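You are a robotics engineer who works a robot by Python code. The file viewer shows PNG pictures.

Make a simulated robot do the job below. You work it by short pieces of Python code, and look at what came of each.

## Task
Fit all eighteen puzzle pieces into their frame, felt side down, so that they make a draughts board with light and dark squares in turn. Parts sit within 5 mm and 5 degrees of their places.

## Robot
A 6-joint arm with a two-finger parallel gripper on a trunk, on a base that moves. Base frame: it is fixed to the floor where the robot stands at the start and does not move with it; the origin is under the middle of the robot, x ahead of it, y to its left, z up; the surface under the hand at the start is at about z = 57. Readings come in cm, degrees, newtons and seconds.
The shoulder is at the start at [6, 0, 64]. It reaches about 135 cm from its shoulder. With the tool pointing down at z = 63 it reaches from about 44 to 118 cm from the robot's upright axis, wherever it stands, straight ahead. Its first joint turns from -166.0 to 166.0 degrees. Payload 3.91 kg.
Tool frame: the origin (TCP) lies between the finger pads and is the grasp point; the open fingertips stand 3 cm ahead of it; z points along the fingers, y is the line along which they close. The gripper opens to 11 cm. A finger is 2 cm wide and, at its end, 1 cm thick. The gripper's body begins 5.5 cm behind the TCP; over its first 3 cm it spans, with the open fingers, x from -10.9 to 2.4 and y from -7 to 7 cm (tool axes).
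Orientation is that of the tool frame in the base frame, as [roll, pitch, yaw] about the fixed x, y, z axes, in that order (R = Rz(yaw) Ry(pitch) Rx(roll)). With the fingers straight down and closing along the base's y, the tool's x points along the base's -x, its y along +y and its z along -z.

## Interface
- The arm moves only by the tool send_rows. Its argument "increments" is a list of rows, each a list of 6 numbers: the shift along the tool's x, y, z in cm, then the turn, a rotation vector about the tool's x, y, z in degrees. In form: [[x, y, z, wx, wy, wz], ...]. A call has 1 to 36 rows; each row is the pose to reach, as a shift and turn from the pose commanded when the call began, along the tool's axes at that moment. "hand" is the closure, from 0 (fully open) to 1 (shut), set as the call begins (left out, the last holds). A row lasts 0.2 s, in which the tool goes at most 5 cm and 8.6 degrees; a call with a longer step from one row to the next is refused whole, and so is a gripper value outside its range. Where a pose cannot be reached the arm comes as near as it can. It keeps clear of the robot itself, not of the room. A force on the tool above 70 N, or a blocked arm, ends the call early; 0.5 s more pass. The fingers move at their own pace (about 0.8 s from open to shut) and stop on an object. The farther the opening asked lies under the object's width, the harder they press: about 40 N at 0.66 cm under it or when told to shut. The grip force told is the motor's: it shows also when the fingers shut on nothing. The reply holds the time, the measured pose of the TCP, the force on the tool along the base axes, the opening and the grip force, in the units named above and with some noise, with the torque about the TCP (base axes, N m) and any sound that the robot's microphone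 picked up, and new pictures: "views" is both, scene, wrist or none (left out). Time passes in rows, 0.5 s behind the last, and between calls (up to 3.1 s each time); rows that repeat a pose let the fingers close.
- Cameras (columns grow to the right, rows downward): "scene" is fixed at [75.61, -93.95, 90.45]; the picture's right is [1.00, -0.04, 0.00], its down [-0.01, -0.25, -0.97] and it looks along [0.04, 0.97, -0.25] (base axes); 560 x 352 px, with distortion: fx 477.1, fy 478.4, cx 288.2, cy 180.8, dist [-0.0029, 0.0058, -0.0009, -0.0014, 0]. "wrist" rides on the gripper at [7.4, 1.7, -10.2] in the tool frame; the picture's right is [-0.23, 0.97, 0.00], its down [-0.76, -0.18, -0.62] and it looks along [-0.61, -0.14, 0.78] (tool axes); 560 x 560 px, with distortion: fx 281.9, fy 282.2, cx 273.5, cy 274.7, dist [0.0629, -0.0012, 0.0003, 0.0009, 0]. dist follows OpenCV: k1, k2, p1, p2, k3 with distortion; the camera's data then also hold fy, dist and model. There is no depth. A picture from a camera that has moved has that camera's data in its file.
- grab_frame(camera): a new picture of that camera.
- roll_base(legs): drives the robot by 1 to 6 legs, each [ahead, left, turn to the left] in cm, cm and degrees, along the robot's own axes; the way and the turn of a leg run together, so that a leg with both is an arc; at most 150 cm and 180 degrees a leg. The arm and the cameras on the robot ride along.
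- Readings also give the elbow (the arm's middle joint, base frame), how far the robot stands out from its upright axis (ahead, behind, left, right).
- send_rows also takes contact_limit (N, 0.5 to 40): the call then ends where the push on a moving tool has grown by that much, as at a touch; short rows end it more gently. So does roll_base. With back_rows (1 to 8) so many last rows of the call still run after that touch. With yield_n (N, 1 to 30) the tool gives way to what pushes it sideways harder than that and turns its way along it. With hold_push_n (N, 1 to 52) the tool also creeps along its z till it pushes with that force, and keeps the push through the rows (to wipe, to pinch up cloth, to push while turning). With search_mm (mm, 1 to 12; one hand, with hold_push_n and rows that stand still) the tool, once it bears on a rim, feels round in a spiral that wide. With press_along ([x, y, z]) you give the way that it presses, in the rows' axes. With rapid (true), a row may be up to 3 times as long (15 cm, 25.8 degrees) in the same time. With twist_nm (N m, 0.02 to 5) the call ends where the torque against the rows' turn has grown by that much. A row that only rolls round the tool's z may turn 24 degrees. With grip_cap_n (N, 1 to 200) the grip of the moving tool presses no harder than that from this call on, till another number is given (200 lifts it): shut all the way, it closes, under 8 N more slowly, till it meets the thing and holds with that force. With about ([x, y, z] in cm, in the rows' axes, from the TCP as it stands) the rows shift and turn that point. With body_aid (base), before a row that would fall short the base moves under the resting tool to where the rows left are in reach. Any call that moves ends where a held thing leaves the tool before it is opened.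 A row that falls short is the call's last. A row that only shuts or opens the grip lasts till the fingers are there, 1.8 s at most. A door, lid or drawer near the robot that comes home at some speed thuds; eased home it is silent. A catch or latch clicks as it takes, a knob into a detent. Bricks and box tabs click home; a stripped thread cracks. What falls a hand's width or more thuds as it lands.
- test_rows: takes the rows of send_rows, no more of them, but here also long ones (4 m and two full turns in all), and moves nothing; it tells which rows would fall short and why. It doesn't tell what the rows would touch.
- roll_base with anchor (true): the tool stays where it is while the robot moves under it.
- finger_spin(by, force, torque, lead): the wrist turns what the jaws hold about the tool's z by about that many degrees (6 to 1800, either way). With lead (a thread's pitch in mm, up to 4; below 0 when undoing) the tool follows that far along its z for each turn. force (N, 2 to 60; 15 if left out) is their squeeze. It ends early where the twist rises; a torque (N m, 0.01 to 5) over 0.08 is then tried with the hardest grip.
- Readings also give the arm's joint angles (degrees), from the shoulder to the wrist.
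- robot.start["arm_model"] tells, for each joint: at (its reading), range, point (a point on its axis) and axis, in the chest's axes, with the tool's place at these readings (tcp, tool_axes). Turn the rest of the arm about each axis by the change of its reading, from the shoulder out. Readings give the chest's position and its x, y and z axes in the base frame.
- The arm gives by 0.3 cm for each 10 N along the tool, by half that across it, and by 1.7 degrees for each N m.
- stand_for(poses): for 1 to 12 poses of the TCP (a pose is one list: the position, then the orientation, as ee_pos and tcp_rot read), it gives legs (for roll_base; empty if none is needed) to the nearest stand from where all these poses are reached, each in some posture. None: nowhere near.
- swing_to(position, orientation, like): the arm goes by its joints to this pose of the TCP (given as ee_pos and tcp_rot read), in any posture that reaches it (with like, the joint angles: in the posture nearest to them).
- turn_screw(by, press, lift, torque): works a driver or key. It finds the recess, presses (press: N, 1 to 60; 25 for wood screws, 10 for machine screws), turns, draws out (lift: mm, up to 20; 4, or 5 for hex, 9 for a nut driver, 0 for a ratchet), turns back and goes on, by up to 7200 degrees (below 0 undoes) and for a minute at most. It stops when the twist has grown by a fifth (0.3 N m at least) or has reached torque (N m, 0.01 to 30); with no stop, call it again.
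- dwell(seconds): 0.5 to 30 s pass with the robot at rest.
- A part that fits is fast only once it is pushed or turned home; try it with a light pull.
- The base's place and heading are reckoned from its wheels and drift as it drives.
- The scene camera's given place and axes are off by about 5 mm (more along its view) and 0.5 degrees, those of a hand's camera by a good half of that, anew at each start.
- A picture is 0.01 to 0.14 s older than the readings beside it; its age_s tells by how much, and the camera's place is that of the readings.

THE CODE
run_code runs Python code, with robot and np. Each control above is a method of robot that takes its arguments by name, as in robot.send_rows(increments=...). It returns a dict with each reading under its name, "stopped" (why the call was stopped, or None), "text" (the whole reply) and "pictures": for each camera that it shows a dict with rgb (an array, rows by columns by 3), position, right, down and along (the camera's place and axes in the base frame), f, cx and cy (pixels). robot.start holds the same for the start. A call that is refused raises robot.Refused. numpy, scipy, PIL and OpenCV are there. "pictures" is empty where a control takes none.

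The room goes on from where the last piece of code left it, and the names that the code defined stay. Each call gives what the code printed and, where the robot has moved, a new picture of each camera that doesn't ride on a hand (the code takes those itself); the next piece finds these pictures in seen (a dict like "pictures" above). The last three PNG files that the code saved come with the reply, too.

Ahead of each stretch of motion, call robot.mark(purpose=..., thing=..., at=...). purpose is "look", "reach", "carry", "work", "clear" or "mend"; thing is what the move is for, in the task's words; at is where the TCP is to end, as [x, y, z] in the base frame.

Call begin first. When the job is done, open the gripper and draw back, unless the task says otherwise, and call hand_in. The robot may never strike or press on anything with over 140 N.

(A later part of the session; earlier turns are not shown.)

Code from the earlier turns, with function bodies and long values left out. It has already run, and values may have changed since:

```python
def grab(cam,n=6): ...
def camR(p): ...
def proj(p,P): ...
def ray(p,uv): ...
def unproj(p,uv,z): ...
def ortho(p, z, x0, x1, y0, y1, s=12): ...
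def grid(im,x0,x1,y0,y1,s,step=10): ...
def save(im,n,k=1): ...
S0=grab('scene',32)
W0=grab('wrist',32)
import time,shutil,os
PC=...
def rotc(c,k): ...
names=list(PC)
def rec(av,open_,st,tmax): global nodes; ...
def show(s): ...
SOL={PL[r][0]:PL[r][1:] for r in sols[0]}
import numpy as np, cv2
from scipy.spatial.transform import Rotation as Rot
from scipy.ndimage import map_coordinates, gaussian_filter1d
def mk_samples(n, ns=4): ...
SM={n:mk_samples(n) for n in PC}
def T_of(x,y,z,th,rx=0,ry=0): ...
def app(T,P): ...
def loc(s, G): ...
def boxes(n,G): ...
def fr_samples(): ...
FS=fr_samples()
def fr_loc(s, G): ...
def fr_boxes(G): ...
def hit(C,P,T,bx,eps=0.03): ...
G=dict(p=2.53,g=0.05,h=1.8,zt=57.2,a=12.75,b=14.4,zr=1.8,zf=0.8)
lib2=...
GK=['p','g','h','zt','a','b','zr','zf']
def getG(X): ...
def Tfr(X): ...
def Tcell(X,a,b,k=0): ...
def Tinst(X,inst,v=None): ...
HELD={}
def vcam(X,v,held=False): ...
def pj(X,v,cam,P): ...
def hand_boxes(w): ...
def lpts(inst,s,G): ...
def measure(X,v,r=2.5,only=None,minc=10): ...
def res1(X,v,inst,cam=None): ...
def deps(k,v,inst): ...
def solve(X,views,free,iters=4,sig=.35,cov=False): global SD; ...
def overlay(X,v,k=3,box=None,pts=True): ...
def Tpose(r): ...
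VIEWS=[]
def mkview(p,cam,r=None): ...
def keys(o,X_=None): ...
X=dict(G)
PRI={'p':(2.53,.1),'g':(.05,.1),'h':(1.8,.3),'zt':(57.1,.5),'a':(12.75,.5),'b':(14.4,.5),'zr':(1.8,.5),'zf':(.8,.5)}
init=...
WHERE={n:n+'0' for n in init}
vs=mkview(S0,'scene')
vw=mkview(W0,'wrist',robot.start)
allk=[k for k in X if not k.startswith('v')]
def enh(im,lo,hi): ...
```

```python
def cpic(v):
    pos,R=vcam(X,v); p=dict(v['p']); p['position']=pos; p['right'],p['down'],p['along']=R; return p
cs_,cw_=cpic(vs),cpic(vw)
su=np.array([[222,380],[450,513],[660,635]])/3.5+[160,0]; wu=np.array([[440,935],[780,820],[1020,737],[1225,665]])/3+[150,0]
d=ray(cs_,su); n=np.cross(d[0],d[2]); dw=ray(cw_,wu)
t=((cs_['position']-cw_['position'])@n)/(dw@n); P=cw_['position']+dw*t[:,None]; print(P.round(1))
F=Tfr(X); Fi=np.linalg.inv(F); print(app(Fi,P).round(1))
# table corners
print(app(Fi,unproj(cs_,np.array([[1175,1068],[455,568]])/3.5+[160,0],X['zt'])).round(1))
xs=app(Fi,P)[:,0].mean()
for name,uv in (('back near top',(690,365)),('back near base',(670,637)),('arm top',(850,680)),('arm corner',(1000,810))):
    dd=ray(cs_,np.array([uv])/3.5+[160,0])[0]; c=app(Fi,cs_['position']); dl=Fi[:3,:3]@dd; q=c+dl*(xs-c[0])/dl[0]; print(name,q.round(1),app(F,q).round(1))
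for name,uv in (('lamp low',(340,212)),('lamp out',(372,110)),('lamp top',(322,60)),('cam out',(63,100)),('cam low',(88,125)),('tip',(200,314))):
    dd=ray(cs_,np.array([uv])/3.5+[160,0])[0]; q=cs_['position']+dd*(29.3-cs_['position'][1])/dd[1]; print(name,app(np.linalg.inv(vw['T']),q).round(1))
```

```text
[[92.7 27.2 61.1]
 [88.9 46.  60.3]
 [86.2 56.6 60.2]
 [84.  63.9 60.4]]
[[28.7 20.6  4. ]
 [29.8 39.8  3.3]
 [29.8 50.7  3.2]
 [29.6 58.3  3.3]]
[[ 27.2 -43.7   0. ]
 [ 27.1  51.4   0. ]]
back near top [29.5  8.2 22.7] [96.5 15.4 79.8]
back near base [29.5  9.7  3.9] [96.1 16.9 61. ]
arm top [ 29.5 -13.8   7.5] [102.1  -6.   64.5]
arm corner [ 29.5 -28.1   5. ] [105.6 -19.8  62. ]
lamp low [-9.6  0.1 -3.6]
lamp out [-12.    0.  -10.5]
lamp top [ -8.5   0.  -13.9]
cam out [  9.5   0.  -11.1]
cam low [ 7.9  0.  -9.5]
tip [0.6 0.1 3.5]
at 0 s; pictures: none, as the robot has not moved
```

```python
import random, math
def Ttool(x,y,z,psi): return T_of(x,y,z,psi+180,180,0)
OWN={}
for n in names:
    for c in SOL[n][3]: OWN[c]=n
OWN[(0,9)]='#'
def rect_pts(x0,x1,y0,y1,st=.25):
    xs=np.linspace(x0,x1,max(2,int((x1-x0)/st)+1)); ys=np.linspace(y0,y1,max(2,int((y1-y0)/st)+1))
    return np.array([(x,y,0) for x in xs for y in ys])
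def dist_boxes(P,T,bx):
    q=app(np.linalg.inv(T),P)[:,:2]
    d=np.maximum(np.maximum(bx[None,:,:2]-q[:,None],q[:,None]-bx[None,:,3:5]),0)
    return np.linalg.norm(d,axis=2).min()
HANDP=np.array([(-12.5,5,0),(-12.5,-5,0),(-10.9,7,0),(-10.9,-7,0),(2.4,7.5,0),(2.4,-7.5,0),(10.3,4.5,0),(10.3,-1,0)])
def wrap(a): return (a+180)%360-180
def options(n):
    cs=PC[n][0]; S=set(cs); com=np.mean(cs,0); p=X['p']; k,a,b,_=SOL[n]; out=[]
    T0=Tinst(X,n+'0'); T1=Tcell(X,a,b,k); Fi=np.linalg.inv(Tfr(X))
    for ax,d in enumerate(((1,0),(0,1))):
        for c in cs:
            if (c[0]-d[0],c[1]-d[1]) in S: continue
            L=1
            while (c[0]+L*d[0],c[1]+L*d[1]) in S: L+=1
            if L>3: continue
            f=[(c[0]-d[0],c[1]-d[1]),(c[0]+L*d[0],c[1]+L*d[1])]; mid=np.mean(f,0)
            fb=[tuple(np.add(rotc(q,k),(a,b)).tolist()) for q in f]; nb=[OWN.get(q,'rim') for q in fb]
            perp=abs((mid-com)[1-ax]); alo=abs((mid-com)[ax]); w=L*p-2*X['g']
            P0=app(T0,[*(mid*p),0]); P1=app(T1,[*(mid*p),0])
            for fl in (0,1):
                rel=(-90 if ax==0 else 0)+180*fl
                az0=math.degrees(math.atan2(P0[1],P0[0]-0)); az1=math.degrees(math.atan2(P1[1],P1[0]))
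                ps0=az0+wrap(X[n+'0.t']+rel-az0); ps1=az1+wrap(X['fr.t']+90*k+rel-az1)
                if abs(ps0-az0)>160 or abs(ps1-az1)>160: continue
                Tt=Ttool(*P0,ps0); sx=app(Fi@Tt,HANDP)[:,0].max(); fy=app(Fi,P0)[1]
                if sx>(27.8 if fy>-35 else 31): continue
                fp=app(Tt,np.r_[rect_pts(-1,1,w/2,w/2+2.1),rect_pts(-1,1,-w/2-2.1,-w/2)])
                blk=[m for m in names if m!=n and dist_boxes(fp,Tinst(X,m+'0'),boxes(m,X))<.4]
                if dist_boxes(fp,Tfr(X),fr_boxes(X))<.4: continue
                out.append(dict(n=n,mid=mid,ax=ax,L=L,rel=rel,ps0=ps0,ps1=ps1,nb=nb,blk=blk,perp=perp,alo=alo,sx=sx,P0=P0,P1=P1,
                    c=1.5*perp**2+.5*perp+.2*alo**2+.15*(L-1)+.4*('rim' in nb)+abs(ps1-ps0)/150))
    return out
OPT={n:options(n) for n in names}
for n in names: print(n,len(OPT[n]),[(o['L'],round(o['perp'],1),''.join(x[0] for x in o['nb']),''.join(o['blk']),round(o['ps0']),round(o['ps1'])) for o in OPT[n] if o['perp']<1.1])
```

```text
A 4 [(3, np.float64(0.6), 'Nr', '', -90, -75), (3, np.float64(0.6), 'Nr', '', 90, 105), (1, np.float64(0.4), 'Rr', '', -90, -75)]
B 6 [(3, np.float64(0.7), 'rE', '', -76, 105), (3, np.float64(0.7), 'rE', '', 104, -75), (2, np.float64(0.3), 'rH', '', -76, 105), (2, np.float64(0.3), 'rH', '', 104, -75)]
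C 9 [(3, np.float64(0.2), 'IF', '', -75, 105), (3, np.float64(0.2), 'IF', '', 105, -75), (2, np.float64(0.8), 'IF', '', -75, 105), (2, np.float64(0.8), 'IF', '', 105, -75), (2, np.float64(1.0), 'IO', '', 195, 15), (2, np.float64(0.0), 'rG', '', 195, 15), (2, np.float64(1.0), 'rF', '', 195, 15)]
D 10 [(1, np.float64(0.8), 'KJ', '', -85, 15), (1, np.float64(0.8), 'KJ', '', 95, -165), (1, np.float64(0.6), 'Jr', '', 5, 105), (1, np.float64(0.6), 'Jr', '', 185, -75), (2, np.float64(0.4), 'Kr', '', 5, 105), (2, np.float64(0.4), 'Kr', '', 185, -75)]
E 4 [(1, np.float64(1.0), 'OO', '', -66, 105), (1, np.float64(1.0), 'OO', '', 114, -75), (1, np.float64(1.0), 'PK', '', -66, 105), (1, np.float64(1.0), 'PK', '', 114, -75)]
F 7 [(3, np.float64(0.2), 'rJ', '', 100, 15), (2, np.float64(0.8), '#J', '', 100, 15), (2, np.float64(0.3), 'rC', '', 10, -75), (3, np.float64(0.7), 'rG', 'G', 10, -75)]
G 7 [(3, np.float64(0.2), 'CE', '', 101, 15), (2, np.float64(0.8), 'JK', '', 101, 15), (1, np.float64(0.7), 'JO', '', 11, -75), (3, np.float64(0.3), 'JO', 'F', 11, -75)]
H 7 [(2, np.float64(0.8), 'rM', '', -89, 105), (2, np.float64(0.8), 'rM', '', 91, -75), (3, np.float64(0.2), 'BQ', '', -89, 105), (3, np.float64(0.2), 'BQ', '', 91, -75)]
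I 0 []
J 0 []
K 5 [(2, np.float64(0.5), 'PD', '', -88, 105), (2, np.float64(0.5), 'PD', '', 92, -75), (2, np.float64(0.5), 'Lr', '', -88, 105)]
L 10 [(1, np.float64(0.6), 'rP', '', -70, 15), (1, np.float64(0.6), 'rP', '', 110, -165), (2, np.float64(0.4), 'rK', '', -70, 15), (2, np.float64(0.4), 'rK', '', 110, -165), (1, np.float64(0.8), 'PK', '', 20, 105), (1, np.float64(0.8), 'PK', '', -160, -75)]
M 10 [(1, np.float64(0.8), 'HQ', '', -71, 105), (1, np.float64(0.8), 'HQ', '', 109, -75), (1, np.float64(0.6), 'Hr', '', 19, -165), (1, np.float64(0.6), 'Hr', '', -161, 15), (2, np.float64(0.4), 'Hr', '', 19, -165), (2, np.float64(0.4), 'Hr', '', -161, 15)]
N 6 [(1, np.float64(0.8), 'IA', '', -70, -75), (1, np.float64(0.8), 'IA', '', 110, 105), (1, np.float64(0.2), 'Ar', '', 20, 15), (1, np.float64(0.8), 'Ar', '', 20, 15)]
O 8 [(1, np.float64(0.7), 'RE', '', -84, 105), (1, np.float64(0.7), 'RE', '', 96, -75), (1, np.float64(0.7), 'EG', '', -84, 105), (1, np.float64(0.7), 'EG', '', 96, -75), (1, np.float64(0.3), 'IE', '', -174, 15), (2, np.float64(0.7), 'IE', '', -174, 15)]
P 11 [(3, np.float64(0.7), 'HE', '', -75, 105), (3, np.float64(0.7), 'HE', '', 105, -75), (2, np.float64(0.3), 'QK', '', -75, 105), (2, np.float64(0.3), 'QK', '', 105, -75), (1, np.float64(0.8), 'EQ', '', -165, 15), (2, np.float64(0.2), 'EQ', '', -165, 15)]
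Q 12 [(3, np.float64(0.0), 'PM', '', -62, -75), (3, np.float64(0.0), 'PM', '', 118, 105), (1, np.float64(1.0), 'PH', '', -62, -75), (1, np.float64(1.0), 'PH', '', 118, 105), (1, np.float64(1.0), 'LM', '', -62, -75), (1, np.float64(1.0), 'LM', '', 118, 105), (1, np.float64(1.0), 'MH', '', 28, 15), (1, np.float64(1.0), 'MH', '', -152, -165), (1, np.float64(1.0), 'LP', '', 28, 15), (1, np.float64(1.0), 'LP', '', -152, -165), (3, np.float64(0.0), 'rP', '', 28, 15), (3, np.float64(0.0), 'rP', '', -152, -165)]
R 6 [(2, np.float64(1.0), 'IA', '', -73, -75), (2, np.float64(1.0), 'IA', '', 107, 105), (1, np.float64(0.0), 'OA', '', -73, -75), (1, np.float64(0.0), 'OA', '', 107, 105), (2, np.float64(1.0), 'Or', '', -73, -75), (2, np.float64(1.0), 'Or', '', 107, 105)]
at 0 s; pictures: none, as the robot has not moved
```

```python
HANDP=np.array([(-12.5,4,0),(-12.5,-4,0),(-10.9,7,0),(-10.9,-7,0),(2.4,7,0),(2.4,-7,0),(10.3,4.0,0),(10.3,-.5,0)])
import inspect
src_opt=None
_old=options
def options2(n,lim):
    g=dict(globals()); 
    code=_old.__code__.replace(co_consts=tuple(lim if c==27.8 else c for c in _old.__code__.co_consts))
    return type(_old)(code,globals())(n)
OPT={n:options2(n,28.5 if n in 'IJ' else 27.5) for n in names}
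for n in 'IJKRAH': print(n,[(o['L'],round(float(o['perp']),1),''.join(x[0] for x in o['nb']),round(o['ps0']),round(o['ps1']),round(float(o['sx']),1)) for o in OPT[n]])
bit={n:1<<i for i,n in enumerate(names)}
for n in names:
    for o in OPT[n]:
        o['nbm']=sum(set(bit.get(x,0) for x in o['nb'])); o['fix']='#' in o['nb']; o['bm']=sum(bit[m] for m in o['blk']); o['c']=float(o['c'])
def evalo(order,ret=False):
    S=0; prev=[(0.,0.,[])]
    for t,n in enumerate(order):
        cur=[]
        for o in OPT[n]:
            if o['bm']&~S: continue
            drop=bool(o['nbm']&S) or o['fix']
            c=o['c']+6*drop+(np.hypot(o['P0'][0]-64,o['P0'][1]-29)/40 if t==0 else 0)
            b=min(prev,key=lambda q:q[0]+abs(q[1]-o['ps0'])/150)
            cur.append((b[0]+abs(b[1]-o['ps0'])/150+c,o['ps1'],b[2]+[(o,drop)] if ret else None))
        if not cur: return 1e3
        prev=cur; S|=bit[n]
    b=min(prev,key=lambda q:q[0]); return b if ret else b[0]
res=[]; t0=time.time(); random.seed(1)
while time.time()-t0<50:
    od=names[:]; random.shuffle(od); c=evalo(od); N=14000
    for it in range(N):
        T=2.0*(0.02)**(it/N); o2=od[:]; i=random.randrange(18); x=o2.pop(i); o2.insert(random.randrange(18),x); c2=evalo(o2)
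        if c2<c or random.random()<math.exp((c-c2)/T): od,c=o2,c2
    res.append((c,''.join(od)))
res.sort(); print(res[:8])
b=evalo(list(res[0][1]),True)
for o,d in b[2]: print(o['n'],o['L'],o['mid'],round(o['perp'],1),round(o['alo'],1),o['nb'],round(o['ps0']),round(o['ps1']),'DROP' if d else '')
```

```text
I [(1, 0.0, 'CN', 116, 105, 28.1)]
J [(3, 0.6, 'Gr', 110, -75, 28.5), (1, 0.4, 'GD', 110, -75, 28.3), (1, 1.4, 'GD', 110, -75, 28.0)]
K [(1, 1.5, 'ED', -88, 105, 22.0), (1, 1.5, 'ED', 92, -75, 23.8), (2, 0.5, 'PD', -88, 105, 23.8), (2, 0.5, 'PD', 92, -75, 25.7), (2, 0.5, 'Lr', -88, 105, 26.9)]
R [(2, 1.0, 'IA', 107, 105, 27.3), (1, 0.0, 'OA', -73, -75, 29.0), (1, 0.0, 'OA', 107, 105, 28.7), (2, 1.0, 'Or', -73, -75, 30.4), (2, 1.0, 'Or', 107, 105, 30.1)]
A [(3, 0.6, 'Nr', -90, -75, 25.4), (1, 0.4, 'Rr', -90, -75, 27.3), (1, 1.4, 'Rr', -90, -75, 26.6)]
H [(2, 0.8, 'rM', -89, 105, 22.4), (2, 0.8, 'rM', 91, -75, 24.4), (3, 0.2, 'BQ', -89, 105, 25.5), (1, 1.2, 'BP', -89, 105, 24.9), (1, 1.2, 'BP', 91, -75, 26.9), (1, 1.5, 'BM', 181, 15, 23.9)]
[(np.float64(47.35312489689147), 'FMIJHCNDGOBEAKRLQP'), (np.float64(47.42284012906269), 'FMIJHCGNDOBEARKLQP'), (np.float64(49.348631108155594), 'IKQLFBCDJPGNMAREOH'), (np.float64(49.80507469594442), 'DIMHJKBLQNFARPCGEO'), (np.float64(49.8712242737615), 'DIFCNQKJLMAPGEBRHO')]
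F 2 [ 1.  -0.5] 0.3 0.3 ['rim', 'C'] 10 -75 
M 1 [ 2. -1.] 0.8 0.4 ['H', 'Q'] -71 105 
I 1 [ 1. -1.] 0.0 0.0 ['C', 'N'] 116 105 
J 1 [1. 1.] 0.4 0.0 ['G', 'D'] 110 -75 
H 3 [ 2. -1.] 0.2 0.5 ['B', 'Q'] -89 105 
C 2 [ 1.  -0.5] 0.0 0.3 ['rim', 'G'] 195 15 
N 1 [1. 0.] 0.2 0.2 ['A', 'rim'] 20 15 
D 2 [ 1.  -0.5] 0.4 0.3 ['K', 'rim'] 5 105 
G 1 [2. 1.] 1.2 0.3 ['O', 'E'] 101 15 
O 1 [0. 1.] 0.7 1.3 ['R', 'E'] 96 -75 
B 3 [1. 0.] 0.7 0.3 ['rim', 'E'] -76 105 
E 1 [3. 1.] 1.0 1.5 ['P', 'K'] 114 -75 
A 1 [ 2. -1.] 0.4 0.6 ['R', 'rim'] -90 -75 
K 2 [1.5 2. ] 0.5 0.5 ['L', 'rim'] -88 105 
R 1 [ 1. -1.] 0.0 0.0 ['O', 'A'] 107 105 DROP
L 1 [0. 1.] 0.6 0.2 ['rim', 'P'] 110 -165 
Q 3 [0. 0.] 0.0 0.0 ['rim', 'P'] -152 -165 
P 2 [2.  0.5] 0.2 0.2 ['E', 'Q'] -165 15 DROP
at 0 s; pictures: none, as the robot has not moved
```

```python
PLAN=b[2]
def tipover(v,k=10):
    cam=vcam(X,v,True); w=v['gw']; ims=[]
    for s in (-1,1):
        P=app(v['T'],[(1,s*w/2,0),(1,s*w/2,3),(-1,s*w/2,3),(-1,s*w/2,0),(1,s*(w/2+1),3),(1,s*(w/2+1),0)])
        uv=pj(X,v,cam,P); c=uv[1].round().astype(int); x0,y0=c[0]-40,c[1]-20
        im=cv2.resize(np.clip(v['p']['rgb'][y0:y0+80,x0:x0+80]*1.3,0,255).astype(np.uint8),None,fx=k,fy=k,interpolation=cv2.INTER_CUBIC)
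        q=((uv-[x0,y0]+.5)*k-.5).round().astype(int)
        for a,b_ in ((0,1),(1,2),(2,3),(1,4),(4,5)): cv2.line(im,tuple(q[a].tolist()),tuple(q[b_].tolist()),(255,0,0),1,cv2.LINE_AA)
        ims.append(im); print(s,x0,y0,uv[1:3].round(2).tolist())
    return np.hstack(ims)
save(tipover(vw),'a.png')
```

```text
-1 122 215 [[162.1, 234.59], [178.53, 264.21]]
1 336 169 [[375.51, 188.8], [375.38, 225.43]]
at 0 s; pictures: a.png
```

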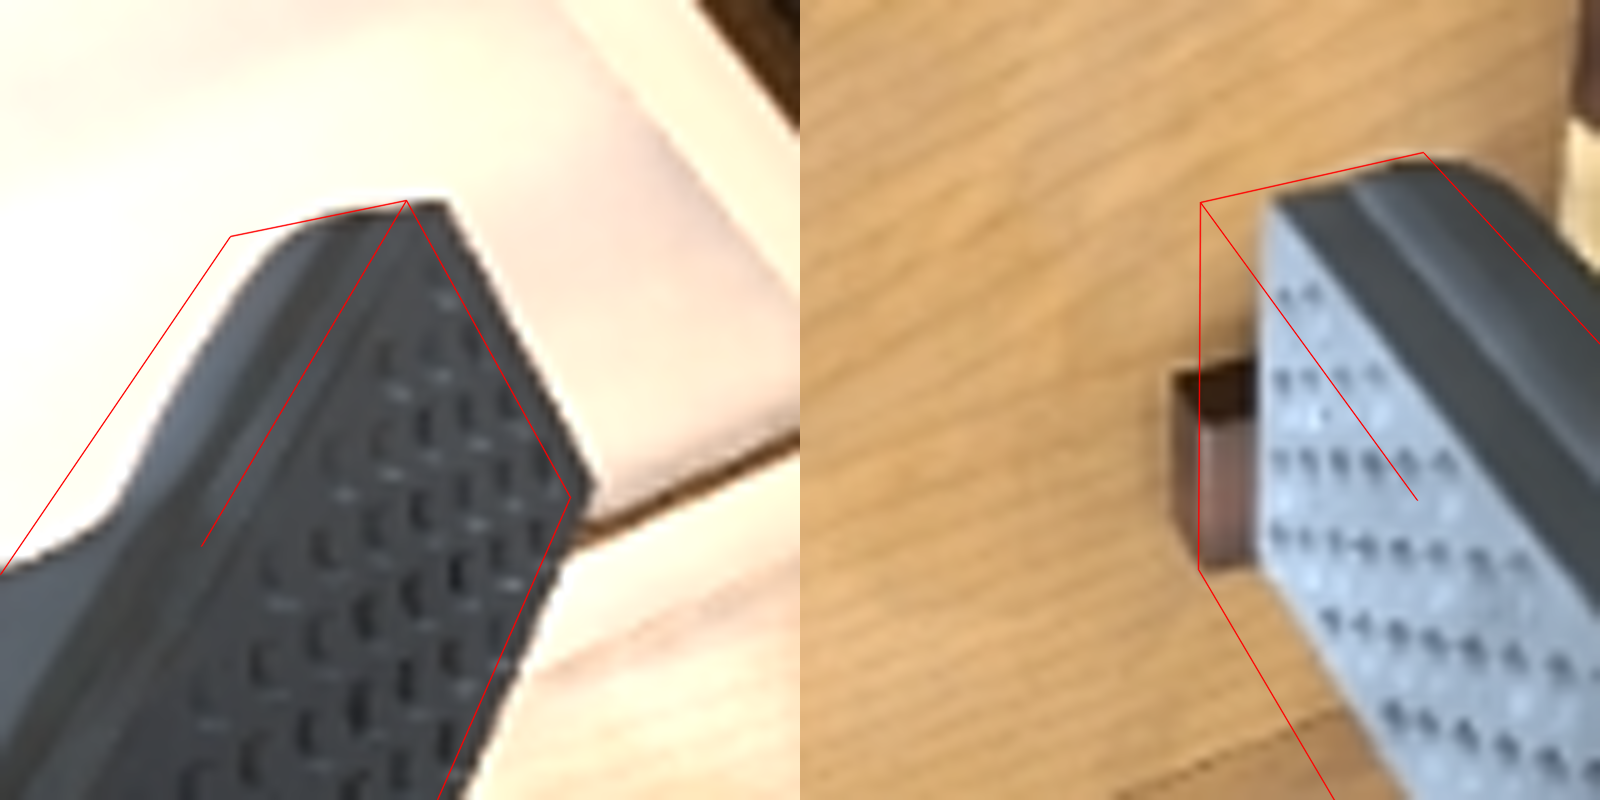

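```python
EXTRA=[]
s2=lib2[lib2.index('def solve'):lib2.index('def overlay')].replace("        dx=np.linalg.solve(A,b)","""        for fn in EXTRA:
            idx=[i for i,k in enumerate(free) if k[:2] in('wc','pa') or k in GK]
            if not idx: continue
            r=fn(X); J=np.zeros((len(r),len(idx)))
            for c,i in enumerate(idx):
                k=free[i]; x0=X[k]; X[k]=x0+1e-4; J[:,c]=(fn(X)-r)/1e-4; X[k]=x0
            A[np.ix_(idx,idx)]+=J.T@J; b[idx]-=J.T@r
        dx=np.linalg.solve(A,b)""")
exec(s2)
X['pad.w']=1.0; PRI['pad.w']=(1.0,.05)
def tips0(X):
    h=X['pad.w']; P=app(vw['T'],[(h,-5.5,3),(-h,-5.5,3),(h,5.5,3),(-h,5.5,3)])
    return ((pj(X,vw,vcam(X,vw,True),P)-[[166.25,234.75],[181.25,263.05],[382.65,188.75],[381.55,224.55]])/.7).ravel()
EXTRA.append(tips0)
allk=[k for k in X if not k.startswith('v')]
for _ in range(2):
    print(solve(X,[vs,vw],allk,4))
    for v in (vs,vw): measure(X,v,1.5)
def rep(ks): print({k:(round(float(X[k]),3),round(float(SD.get(k,0)),3)) for k in ks})
rep(GK+keys('wc')+keys('fr')+['pad.w']); print(tips0(X).round(1))
ps=[robot.grab_frame(camera='wrist')['pictures']['wrist'] for _ in range(5)]
print([(p['position'].tolist(),p['right'].tolist(),p['age_s']) for p in ps])
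Tc=np.eye(4); Tc[:3,:3]=camR(W0).T; Tc[:3,3]=W0['position']; MOUNT=np.linalg.inv(vw['T'])@Tc; print(MOUNT.round(4))

def psi_of(T,near=None):
    a=math.degrees(math.atan2(-T[1,0],-T[0,0]))
    return a if near is None else near+wrap(a-near)
def timed(Q,vmax=4.4,wmax=8.2,acc=.3,v0=.12,v1=.1):
    # Q: dense list of (x,y,z,psi); gives rows on it with smooth speed
    Q=np.asarray(Q,float); d=np.diff(Q,axis=0)
    ds=np.maximum(np.linalg.norm(d[:,:3],axis=1)/vmax,np.abs(d[:,3])/wmax)+1e-9; s=np.r_[0,np.cumsum(ds)]
    v=np.minimum(1,np.minimum(np.sqrt(v0**2+2*acc*s),np.sqrt(v1**2+2*acc*.7*(s[-1]-s))))
    t=np.r_[0,np.cumsum(ds/(.5*(v[1:]+v[:-1])))]; n=max(1,int(np.ceil(t[-1])))
    return np.stack([np.interp(np.arange(1,n+1)*t[-1]/n,t,Q[:,i]) for i in range(4)],1)
def arc(a,b,up0=2.,up1=2.,H0=6.,H1=6.):
    a=np.array(a,float); b=np.array(b,float); z=np.array([0,0,1.,0]); u=np.linspace(0,1,200)[:,None]
    p0=a+up0*z; p3=b+up1*z; p1=p0+H0*z; p2=p3+H1*z
    return np.r_[a+(p0-a)*u[::10],(1-u)**3*p0+3*u*(1-u)**2*p1+3*u*u*(1-u)*p2+u**3*p3,p3+(b-p3)*np.linspace(0,1,20)[:,None]]
def torows(Tc,Ts):
    Ti=np.linalg.inv(Tc); o=[]
    for T in Ts:
        D=Ti@T; o.append([*D[:3,3].round(4).tolist(),*np.degrees(Rot.from_matrix(D[:3,:3]).as_rotvec()).round(4).tolist()])
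    return o
def grasp_pose(o,depth):
    n=o['n']; P=app(Tinst(X,n+'0'),[*(o['mid']*X['p']),0]); ps=o['ps0']+wrap(X[n+'0.t']+o['rel']-o['ps0'])
    return np.array([P[0],P[1],P[2]-depth+3,ps])
g=grasp_pose(PLAN[0][0],.7); print(g)
rows=timed(arc([*robot.start['ee_pos'],0],g+[0,0,5,0],0,0,0,6)); print(rows.round(1))
print(robot.test_rows(increments=torows(vw['T'],[Ttool(*q) for q in rows]+[Ttool(*g)]))['text'])
```

```text
(2798, 0.14378611137490743)
(2804, 0.14473555332462187)
{'p': (2.589, 0.013), 'g': (0.051, 0.009), 'h': (1.691, 0.039), 'zt': (57.017, 0.206), 'a': (13.011, 0.062), 'b': (14.705, 0.069), 'zr': (1.961, 0.047), 'zf': (1.156, 0.061), 'wc.x': (-0.249, 0.052), 'wc.rx': (-0.036, 0.177), 'wc.y': (-0.03, 0.048), 'wc.ry': (0.332, 0.145), 'wc.z': (0.319, 0.063), 'wc.rz': (-0.131, 0.119), 'wc.f': (0.001, 0.003), 'wc.k': (0.0, 0.003), 'wc.u': (-0.205, 0.769), 'wc.v': (-0.516, 0.795), 'wc.b': (0.113, 0.05), 'fr.x': (70.106, 0.12), 'fr.y': (-0.205, 0.154), 'fr.t': (14.667, 0.167), 'pad.w': (0.956, 0.019)}
[-0.3 -0.1  0.6  0.6 -0.4 -0.1  0.1 -0.3]
[([56.64, 31.18, 95.87], [0.2276, 0.9737, -0.0013], 0.099), ([56.64, 31.18, 95.87], [0.2276, 0.9737, -0.0013], 0.099), ([56.64, 31.18, 95.87], [0.2276, 0.9737, -0.0013], 0.099), ([56.64, 31.18, 95.87], [0.2276, 0.9737, -0.0013], 0.099), ([56.64, 31.18, 95.87], [0.2276, 0.9737, -0.0013], 0.099)]
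[[-2.27600e-01 -7.61900e-01 -6.06400e-01  7.32000e+00]
 [ 9.73700e-01 -1.78400e-01 -1.41400e-01  1.92210e+00]
 [-4.00000e-04 -6.22700e-01  7.82500e-01 -1.02434e+01]
 [ 0.00000e+00  0.00000e+00  0.00000e+00  1.00000e+00]]
[42.81040906 24.01597878 61.00755786 10.4170855 ]
[[63.1 29.  85.1  0.4]
 [61.4 28.6 83.9  1.3]
 [58.8 28.  82.1  2.5]
 [55.7 27.2 79.8  4.1]
 [52.6 26.4 77.4  5.6]
 [49.6 25.7 74.9  7.1]
 [46.8 25.  72.3  8.4]
 [44.8 24.5 70.1  9.4]
 [43.5 24.2 68.2 10.1]
 [42.9 24.  66.8 10.4]
 [42.8 24.  66.  10.4]]
every row is in reach
at 0 s; pictures: scene
```

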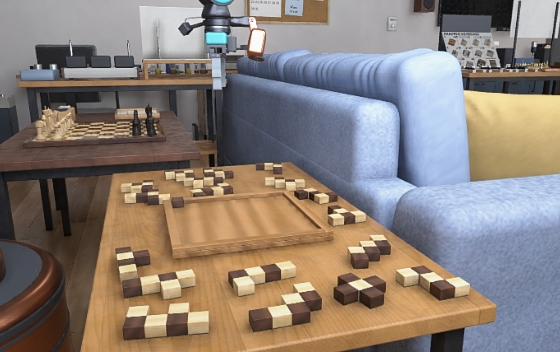

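```python
def Tcam(p):
    T=np.eye(4); T[:3,:3]=camR(p).T; T[:3,3]=p['position']; return T
def vec(T,near):
    e=np.degrees(Rot.from_matrix(T[:3,:3]@Ttool(0,0,0,psi_of(T))[:3,:3].T).as_rotvec())
    return np.array([*T[:3,3],psi_of(T,near),e[0],e[1]])
ST=dict(cmd=vw['T'].copy(),psi=0.,r=robot.start); LOG=[]
def go(Q,opening=None,**kw):
    Ts=[Ttool(*q) if np.ndim(q)==1 else q for q in Q]
    if opening is not None: kw['hand']=float(np.clip(1-opening/11.,0,1))
    r=robot.send_rows(increments=torows(ST['cmd'],Ts),**kw)
    ST['r']=r; ST['psi']=Q[-1][3] if np.ndim(Q[-1])==1 else psi_of(Ts[-1],ST['psi']); ST['cmd']=Ts[-1].copy()
    e=vec(Tpose(r),ST['psi'])-vec(Ts[-1],ST['psi']); LOG.append((Ts[-1],r))
    print('t',r['clock'],'err',e.round(2).tolist(),'F',r['ft_force'],'w',r['grip_width'],r['finger_force'],'| stopped:',r['stopped'])
    return r
def look(n=10):
    ps=[robot.grab_frame(camera='wrist')['pictures']['wrist'] for _ in range(n+1)]
    mv=np.abs(ps[0]['position']-ps[-1]['position']).max(); ps=ps[1:]
    p=dict(ps[-1]); p['rgb']=np.mean([q['rgb'].astype(np.float32) for q in ps],0)
    for k in ('position','right','down','along'): p[k]=np.mean([q[k] for q in ps],0)
    v=mkview(p,'wrist',ST['r']); v['T']=Tcam(p)@np.linalg.inv(MOUNT); v['cmd']=ST['cmd'].copy()
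    print(v['id'],'at',vec(v['T'],ST['psi']).round(2).tolist(),'off cmd',(vec(v['T'],ST['psi'])-vec(ST['cmd'],ST['psi'])).round(2).tolist(),'moved',round(float(mv),2))
    return v
o=PLAN[0][0]
robot.mark(purpose='reach',thing='puzzle piece F',at=g[:3].round(1).tolist())
r=go(rows,7.2); print(r['text'])
v=look(); measure(X,v,6); save(overlay(X,v,2.5,(0,0,560,400)),'a.png')
```

```text
t 3.5 err [-0.07, 0.06, 0.18, -0.02, 0.12, -0.08] F [-0.3, 0.8, 0.3] w 7.21 0.1 | stopped: None
clock: 3.5
ee_pos: [42.74, 24.08, 66.19]
tcp_rot: [179.9, 0.1, -169.6]
ft_force: [-0.3, 0.8, 0.3]
ft_torque: [0.01, 0.05, 0.0]
grip_width: 7.21
finger_force: 0.1
joint angles: [-33.3, -1.8, 0.0, 138.5, 0.1, 43.1, 22.8]
elbow: [8.24, 1.56, 123.35]
joints allow a turn about the tool's z of: [150.0, -190.0]
robot x, y, heading: [0.15, 0.06, 0.1]
stands out: [55.3, 30.5, 31.1, 30.5]
chest position: [6.09, 0.05, 63.99]
chest axes: [[1.0, 0.0, -0.0022], [0.0, 1.0, -0.0008], [0.0022, 0.0008, 1.0]]
v2 at [42.68, 24.02, 66.12, 10.45, 0.2, -0.07] off cmd [-0.13, 0.01, 0.12, 0.03, 0.2, -0.07] moved 0.0
at 3 s; pictures: scene, a.png
```

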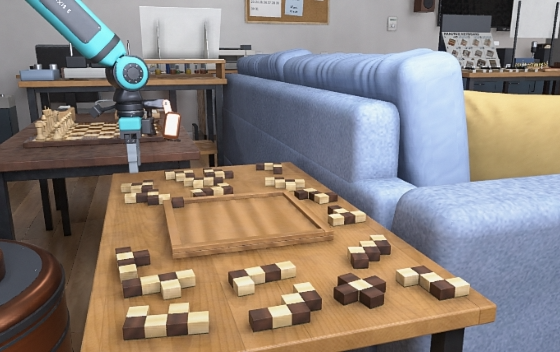

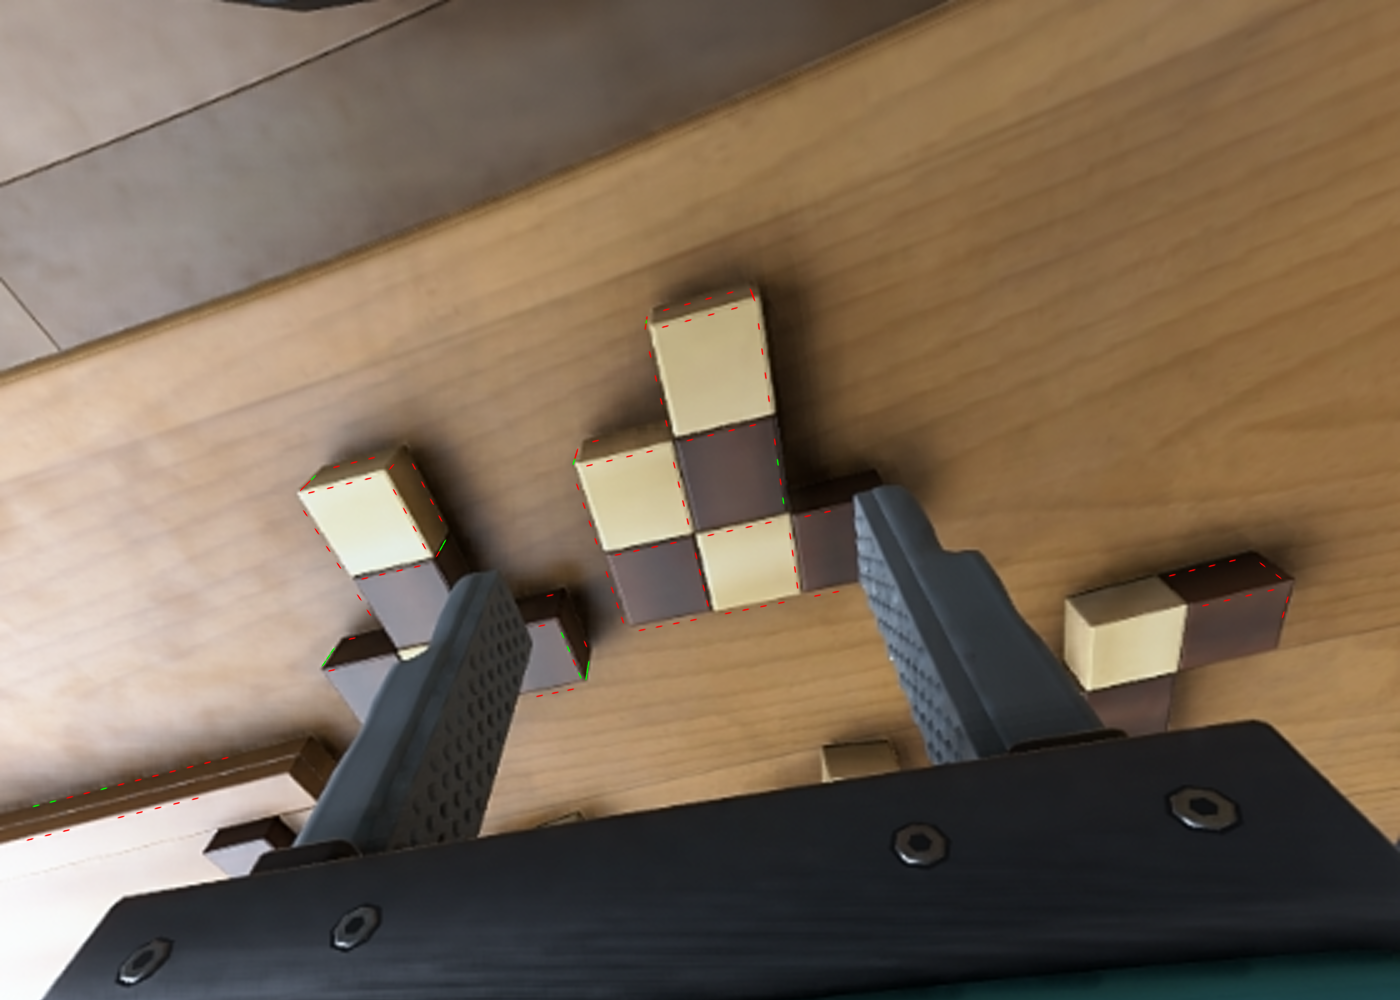

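```python
def allfree(views): 
    ids={v['id'] for v in views}; insts={i for v in views for i in v['M']}
    return [k for k in X if (k in GK or k.split('.')[0] in ids|insts|{'wc','sc','pad','fr'})]
for r_,sg in ((5,1.5),(3,.7),(2,.4),(1.5,.35)):
    measure(X,v,r_); print(solve(X,VIEWS,allfree(VIEWS),3,sg))
rep(GK+keys('wc')+keys('fr')+keys('F0')+keys('v1')+keys('v2'))
for kd in (0,1,2,3,4):
    for fr in (0,1):
        rr=np.concatenate([res1(X,v,i)[(m['kind']==kd)&(m['front']==fr)] for i,m in v['M'].items()])
        if len(rr): print(kd,fr,len(rr),np.median(abs(rr)).round(2))
save(overlay(X,v,6,(110,100,370,290)),'a.png')
c=cpic(v); Ti=np.linalg.inv(v['T'])
for uv in ((122/2.5,900/2.5),(1255/2.5,720/2.5)):
    dd=Ti[:3,:3]@ray(c,[uv])[0]; c0=app(Ti,c['position']); print((c0+dd*(2.4-c0[0])/dd[0]).round(2))
```

```text
(2960, 0.16725999398241548)
(2960, 0.1554525146695928)
(2962, 0.15459409188334355)
(2962, 0.1525867589923736)
{'p': (2.598, 0.008), 'g': (0.05, 0.008), 'h': (1.687, 0.038), 'zt': (56.866, 0.094), 'a': (13.049, 0.038), 'b': (14.752, 0.041), 'zr': (1.964, 0.045), 'zf': (1.161, 0.061), 'wc.x': (-0.242, 0.051), 'wc.rx': (-0.017, 0.157), 'wc.y': (-0.018, 0.045), 'wc.ry': (0.301, 0.138), 'wc.z': (0.325, 0.06), 'wc.rz': (-0.087, 0.1), 'wc.f': (0.001, 0.003), 'wc.k': (0.0, 0.002), 'wc.u': (-0.209, 0.732), 'wc.v': (-0.358, 0.694), 'wc.b': (0.136, 0.046), 'fr.x': (70.099, 0.112), 'fr.y': (-0.291, 0.082), 'fr.t': (14.627, 0.155), 'F0.x': (39.93, 0.048), 'F0.y': (24.908, 0.041), 'F0.t': (10.231, 0.272), 'v1.x': (-0.004, 0.029), 'v1.rx': (0.021, 0.056), 'v1.y': (0.007, 0.029), 'v1.ry': (-0.002, 0.059), 'v1.z': (-0.004, 0.029), 'v1.rz': (0.002, 0.055), 'v2.x': (0.004, 0.029), 'v2.rx': (-0.004, 0.057), 'v2.y': (-0.006, 0.029), 'v2.ry': (-0.001, 0.059), 'v2.z': (0.004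, 0.029), 'v2.rz': (-0.005, 0.056)}
0 0 20 0.18
0 1 8 0.26
1 0 41 0.17
1 1 29 0.19
2 0 9 0.71
2 1 11 1.06
3 1 12 0.18
4 1 6 0.08
[ 2.4  -5.17 -5.58]
[ 2.4   5.25 -5.57]
at 3 s; pictures: a.png
```

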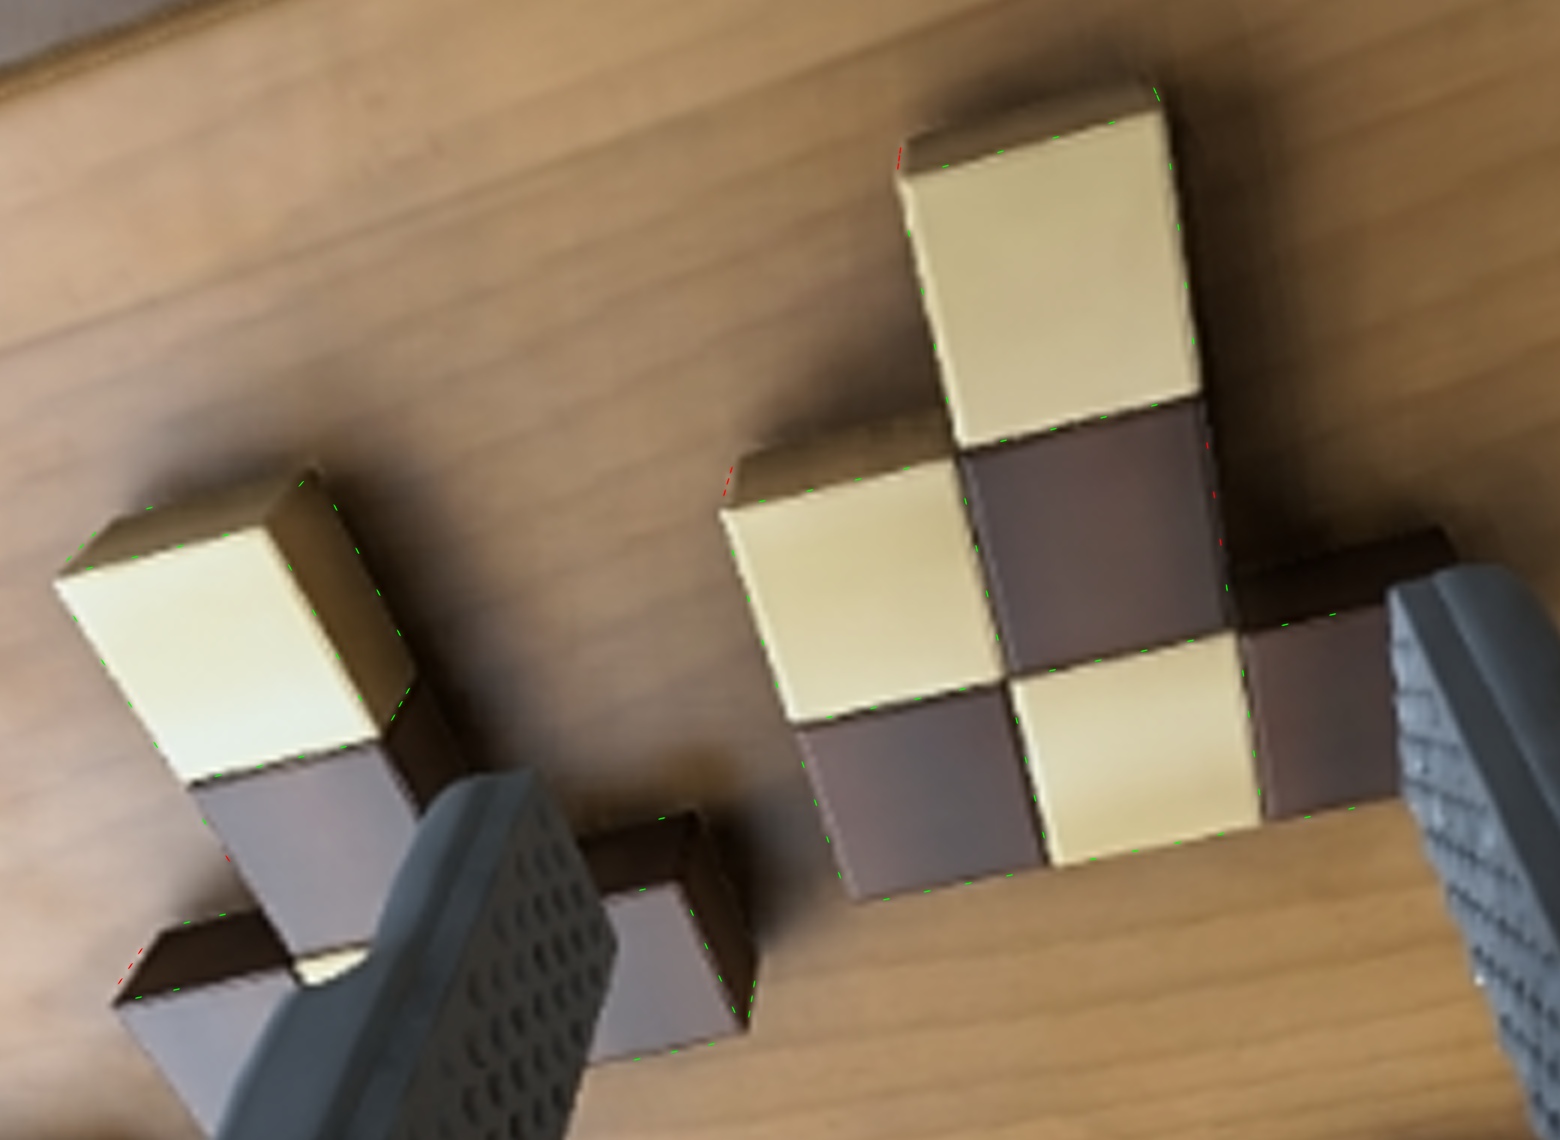

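```python
for k,m0,sd in (('cv',.04,.05),('dz0',.04,.05)): X[k]=m0; PRI[k]=(m0,sd); GK.append(k)
def loc(s,G):
    kd=s[:,8]; return np.c_[s[:,:2]*G['p']+s[:,2:4]*(G['g']+G['cv']*(kd==2)+G['dz0']*(kd==4))[:,None],(s[:,4]-1)*G['h']-G['dz0']*(kd==0)]
for _ in range(2):
    for u in VIEWS: measure(X,u,1.5)
    print(solve(X,VIEWS,allfree(VIEWS),3))
rep(GK)
def line(a,b,n=40): return np.linspace(np.array(a,float),np.array(b,float),n)
def cur(): return vec(ST['cmd'],ST['psi'])[:4]
g=grasp_pose(o,.7); off=(vec(v['T'],ST['psi'])-vec(ST['cmd'],ST['psi']))[:4]; print(g,off)
r=go(timed(line(cur(),g-off*.7),vmax=2.5))
v3=look(); measure(X,v3,3); print(solve(X,VIEWS,allfree(VIEWS),3)); measure(X,v3,1.5); print(solve(X,VIEWS,allfree(VIEWS),3))
rep(GK+keys('F0')+keys(v3['id'])); print(grasp_pose(o,.7))
save(overlay(X,v3,3,(20,40,540,380)),'a.png')
```

```text
(2046, 0.15503748984686455)
(2051, 0.15490057314677794)
{'p': (2.597, 0.01), 'g': (0.054, 0.012), 'h': (1.709, 0.041), 'zt': (56.867, 0.106), 'a': (13.056, 0.041), 'b': (14.733, 0.045), 'zr': (1.982, 0.049), 'zf': (1.155, 0.064), 'cv': (0.04, 0.05), 'dz0': (0.04, 0.05)}
[42.70532134 24.10896435 60.8766134  10.46015861] [-0.13008209  0.00668833  0.11686809  0.03235042]
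t 4.9 err [-0.12, 0.14, 0.95, 0.06, 1.02, -0.01] F [-3.7, -2.7, 19.1] w 7.19 0.2 | stopped: None
v3 at [42.66, 24.14, 61.8, 10.32, 1.04, 0.01] off cmd [-0.13, 0.03, 1.0, -0.11, 1.04, 0.01] moved 0.0
(2075, 0.15713161185252073)
(2074, 0.15721626163066132)
{'p': (2.596, 0.01), 'g': (0.055, 0.012), 'h': (1.711, 0.041), 'zt': (56.893, 0.098), 'a': (13.052, 0.041), 'b': (14.729, 0.044), 'zr': (1.982, 0.049), 'zf': (1.155, 0.063), 'cv': (0.04, 0.05), 'dz0': (0.04, 0.05), 'F0.x': (39.914, 0.057), 'F0.y': (24.904, 0.039), 'F0.t': (10.474, 0.429), 'v3.x': (-0.004, 0.028), 'v3.rx': (0.005, 0.059), 'v3.y': (0.007, 0.027), 'v3.ry': (0.001, 0.06), 'v3.z': (-0.006, 0.028), 'v3.rz': (-0.002, 0.06)}
[42.70207732 24.09995756 60.90353243 10.47367249]
at 5 s; pictures: scene, a.png
```

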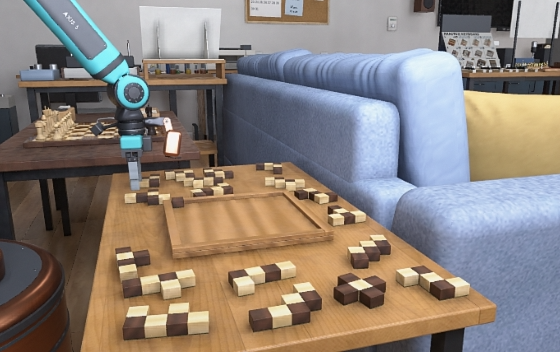

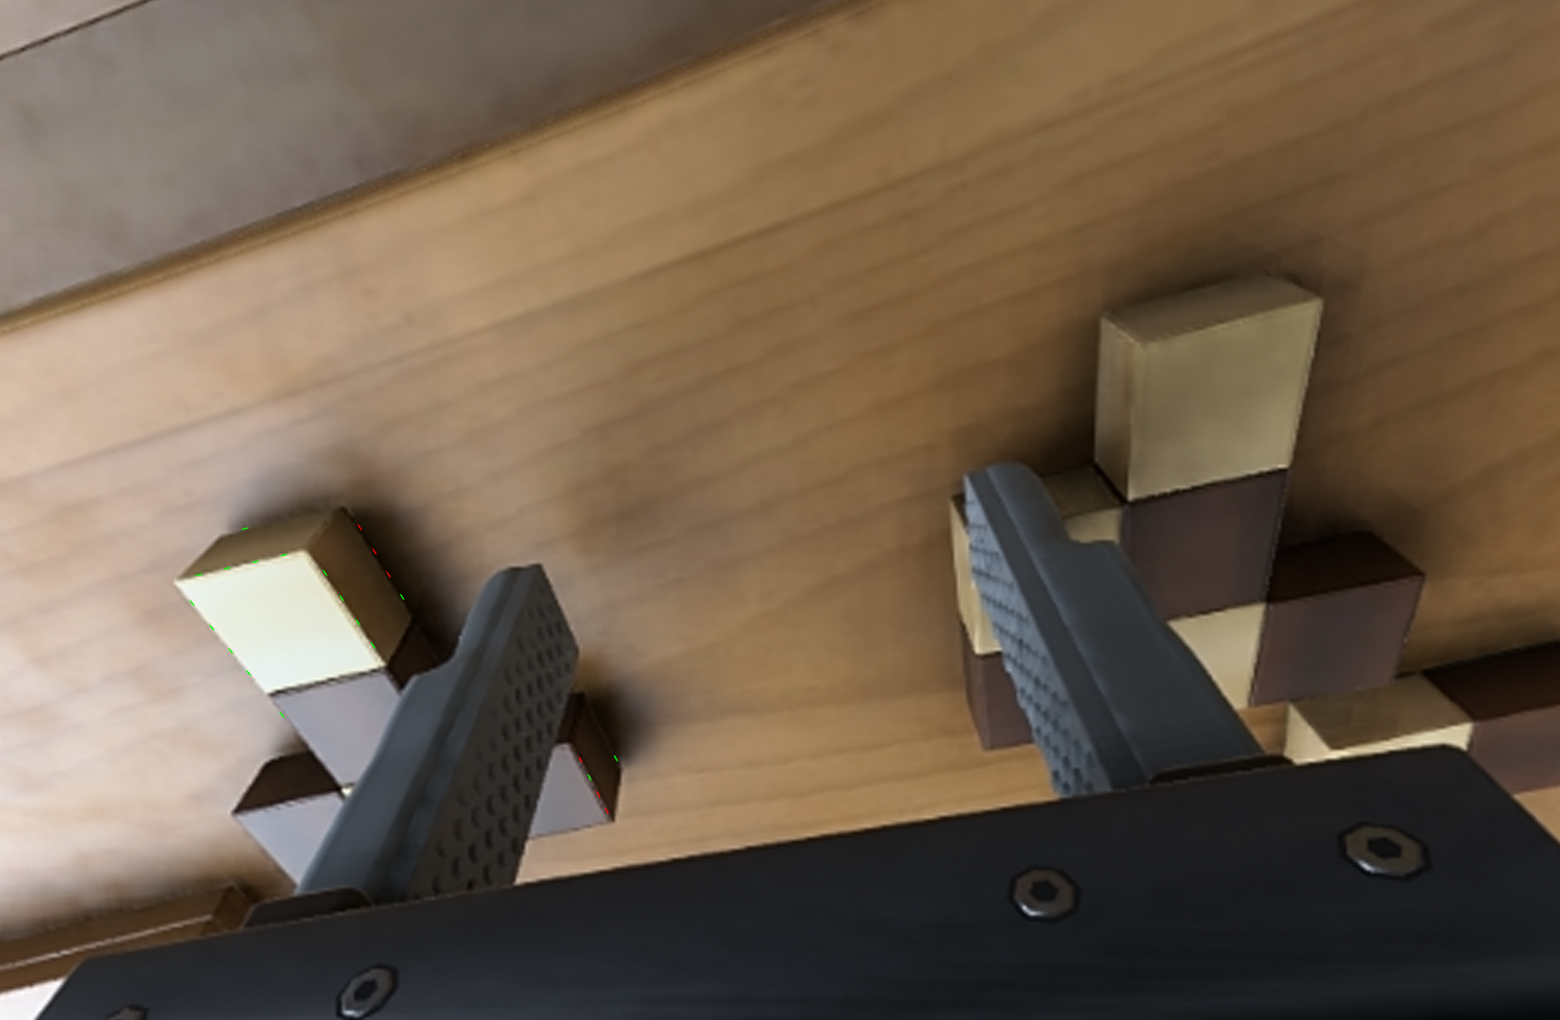

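```python
_hit=hit
def hit(C,P,T,bx,eps=0.12):
    Ti=np.linalg.inv(T); c=app(Ti,C); q=app(Ti,P); d=q-c; d[np.abs(d)<1e-9]=1e-9
    e=np.full(3,eps); 
    t1=(bx[None,:,:3]+e-c)/d[:,None]; t2=(bx[None,:,3:]-e-c)/d[:,None]
    tn=np.minimum(t1,t2).max(2); tf=np.maximum(t1,t2).min(2)
    return ((tn<tf)&(tn<1)&(tf>0)).any(1)
def newinst(n,pose):
    i=2
    while f'{n}0{i}.x' in X: i+=1
    inst=f'{n}0{i}'; WHERE[n]=inst
    for k,val in zip('xyt',pose): X[inst+'.'+k]=float(val)
    return inst
c=cpic(v3); q=unproj(c,np.array([[1140,345],[1322,297],[1130,500],[1288,468]])/3+[20,40],58.6); print(q.round(2))
th=math.degrees(math.atan2(*((q[2]+q[3]-q[0]-q[1])[[1,0]]))); inst=newinst('F',[*q.mean(0)[:2],th]); print(inst,th)
v3['objs']=['fr']+list(WHERE.values())
for r_,sg in ((5,1.5),(3,.7),(1.5,.35)):
    measure(X,v3,r_); print(solve(X,[v3],keys(inst),3,sg))
rep(keys(inst)+keys('F0'))
save(overlay(X,v3,3,(20,40,560,380)),'a.png')
S1=grab('scene',8); save(np.vstack([S0['rgb'][150:352,90:510],S1['rgb'][150:352,90:510]]),'b.png',3.5)
save(tipover(v3),'c.png')
```

```text
[[39.35 30.   58.6 ]
 [38.89 32.38 58.6 ]
 [41.81 30.44 58.6 ]
 [41.43 32.82 58.6 ]]
F02 9.995863339236921
(49, 0.30776376510460945)
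(49, 0.298696482885256)
(44, 0.2572211968449636)
{'F02.x': (40.343, 0.016), 'F02.y': (31.383, 0.018), 'F02.t': (9.395, 0.469), 'F0.x': (39.914, 0.0), 'F0.y': (24.904, 0.0), 'F0.t': (10.474, 0.0)}
-1 160 207 [[200.2, 226.96], [213.95, 257.96]]
1 301 177 [[340.81, 196.95], [343.63, 232.61]]
at 5 s; pictures: a.png, b.png, c.png
```

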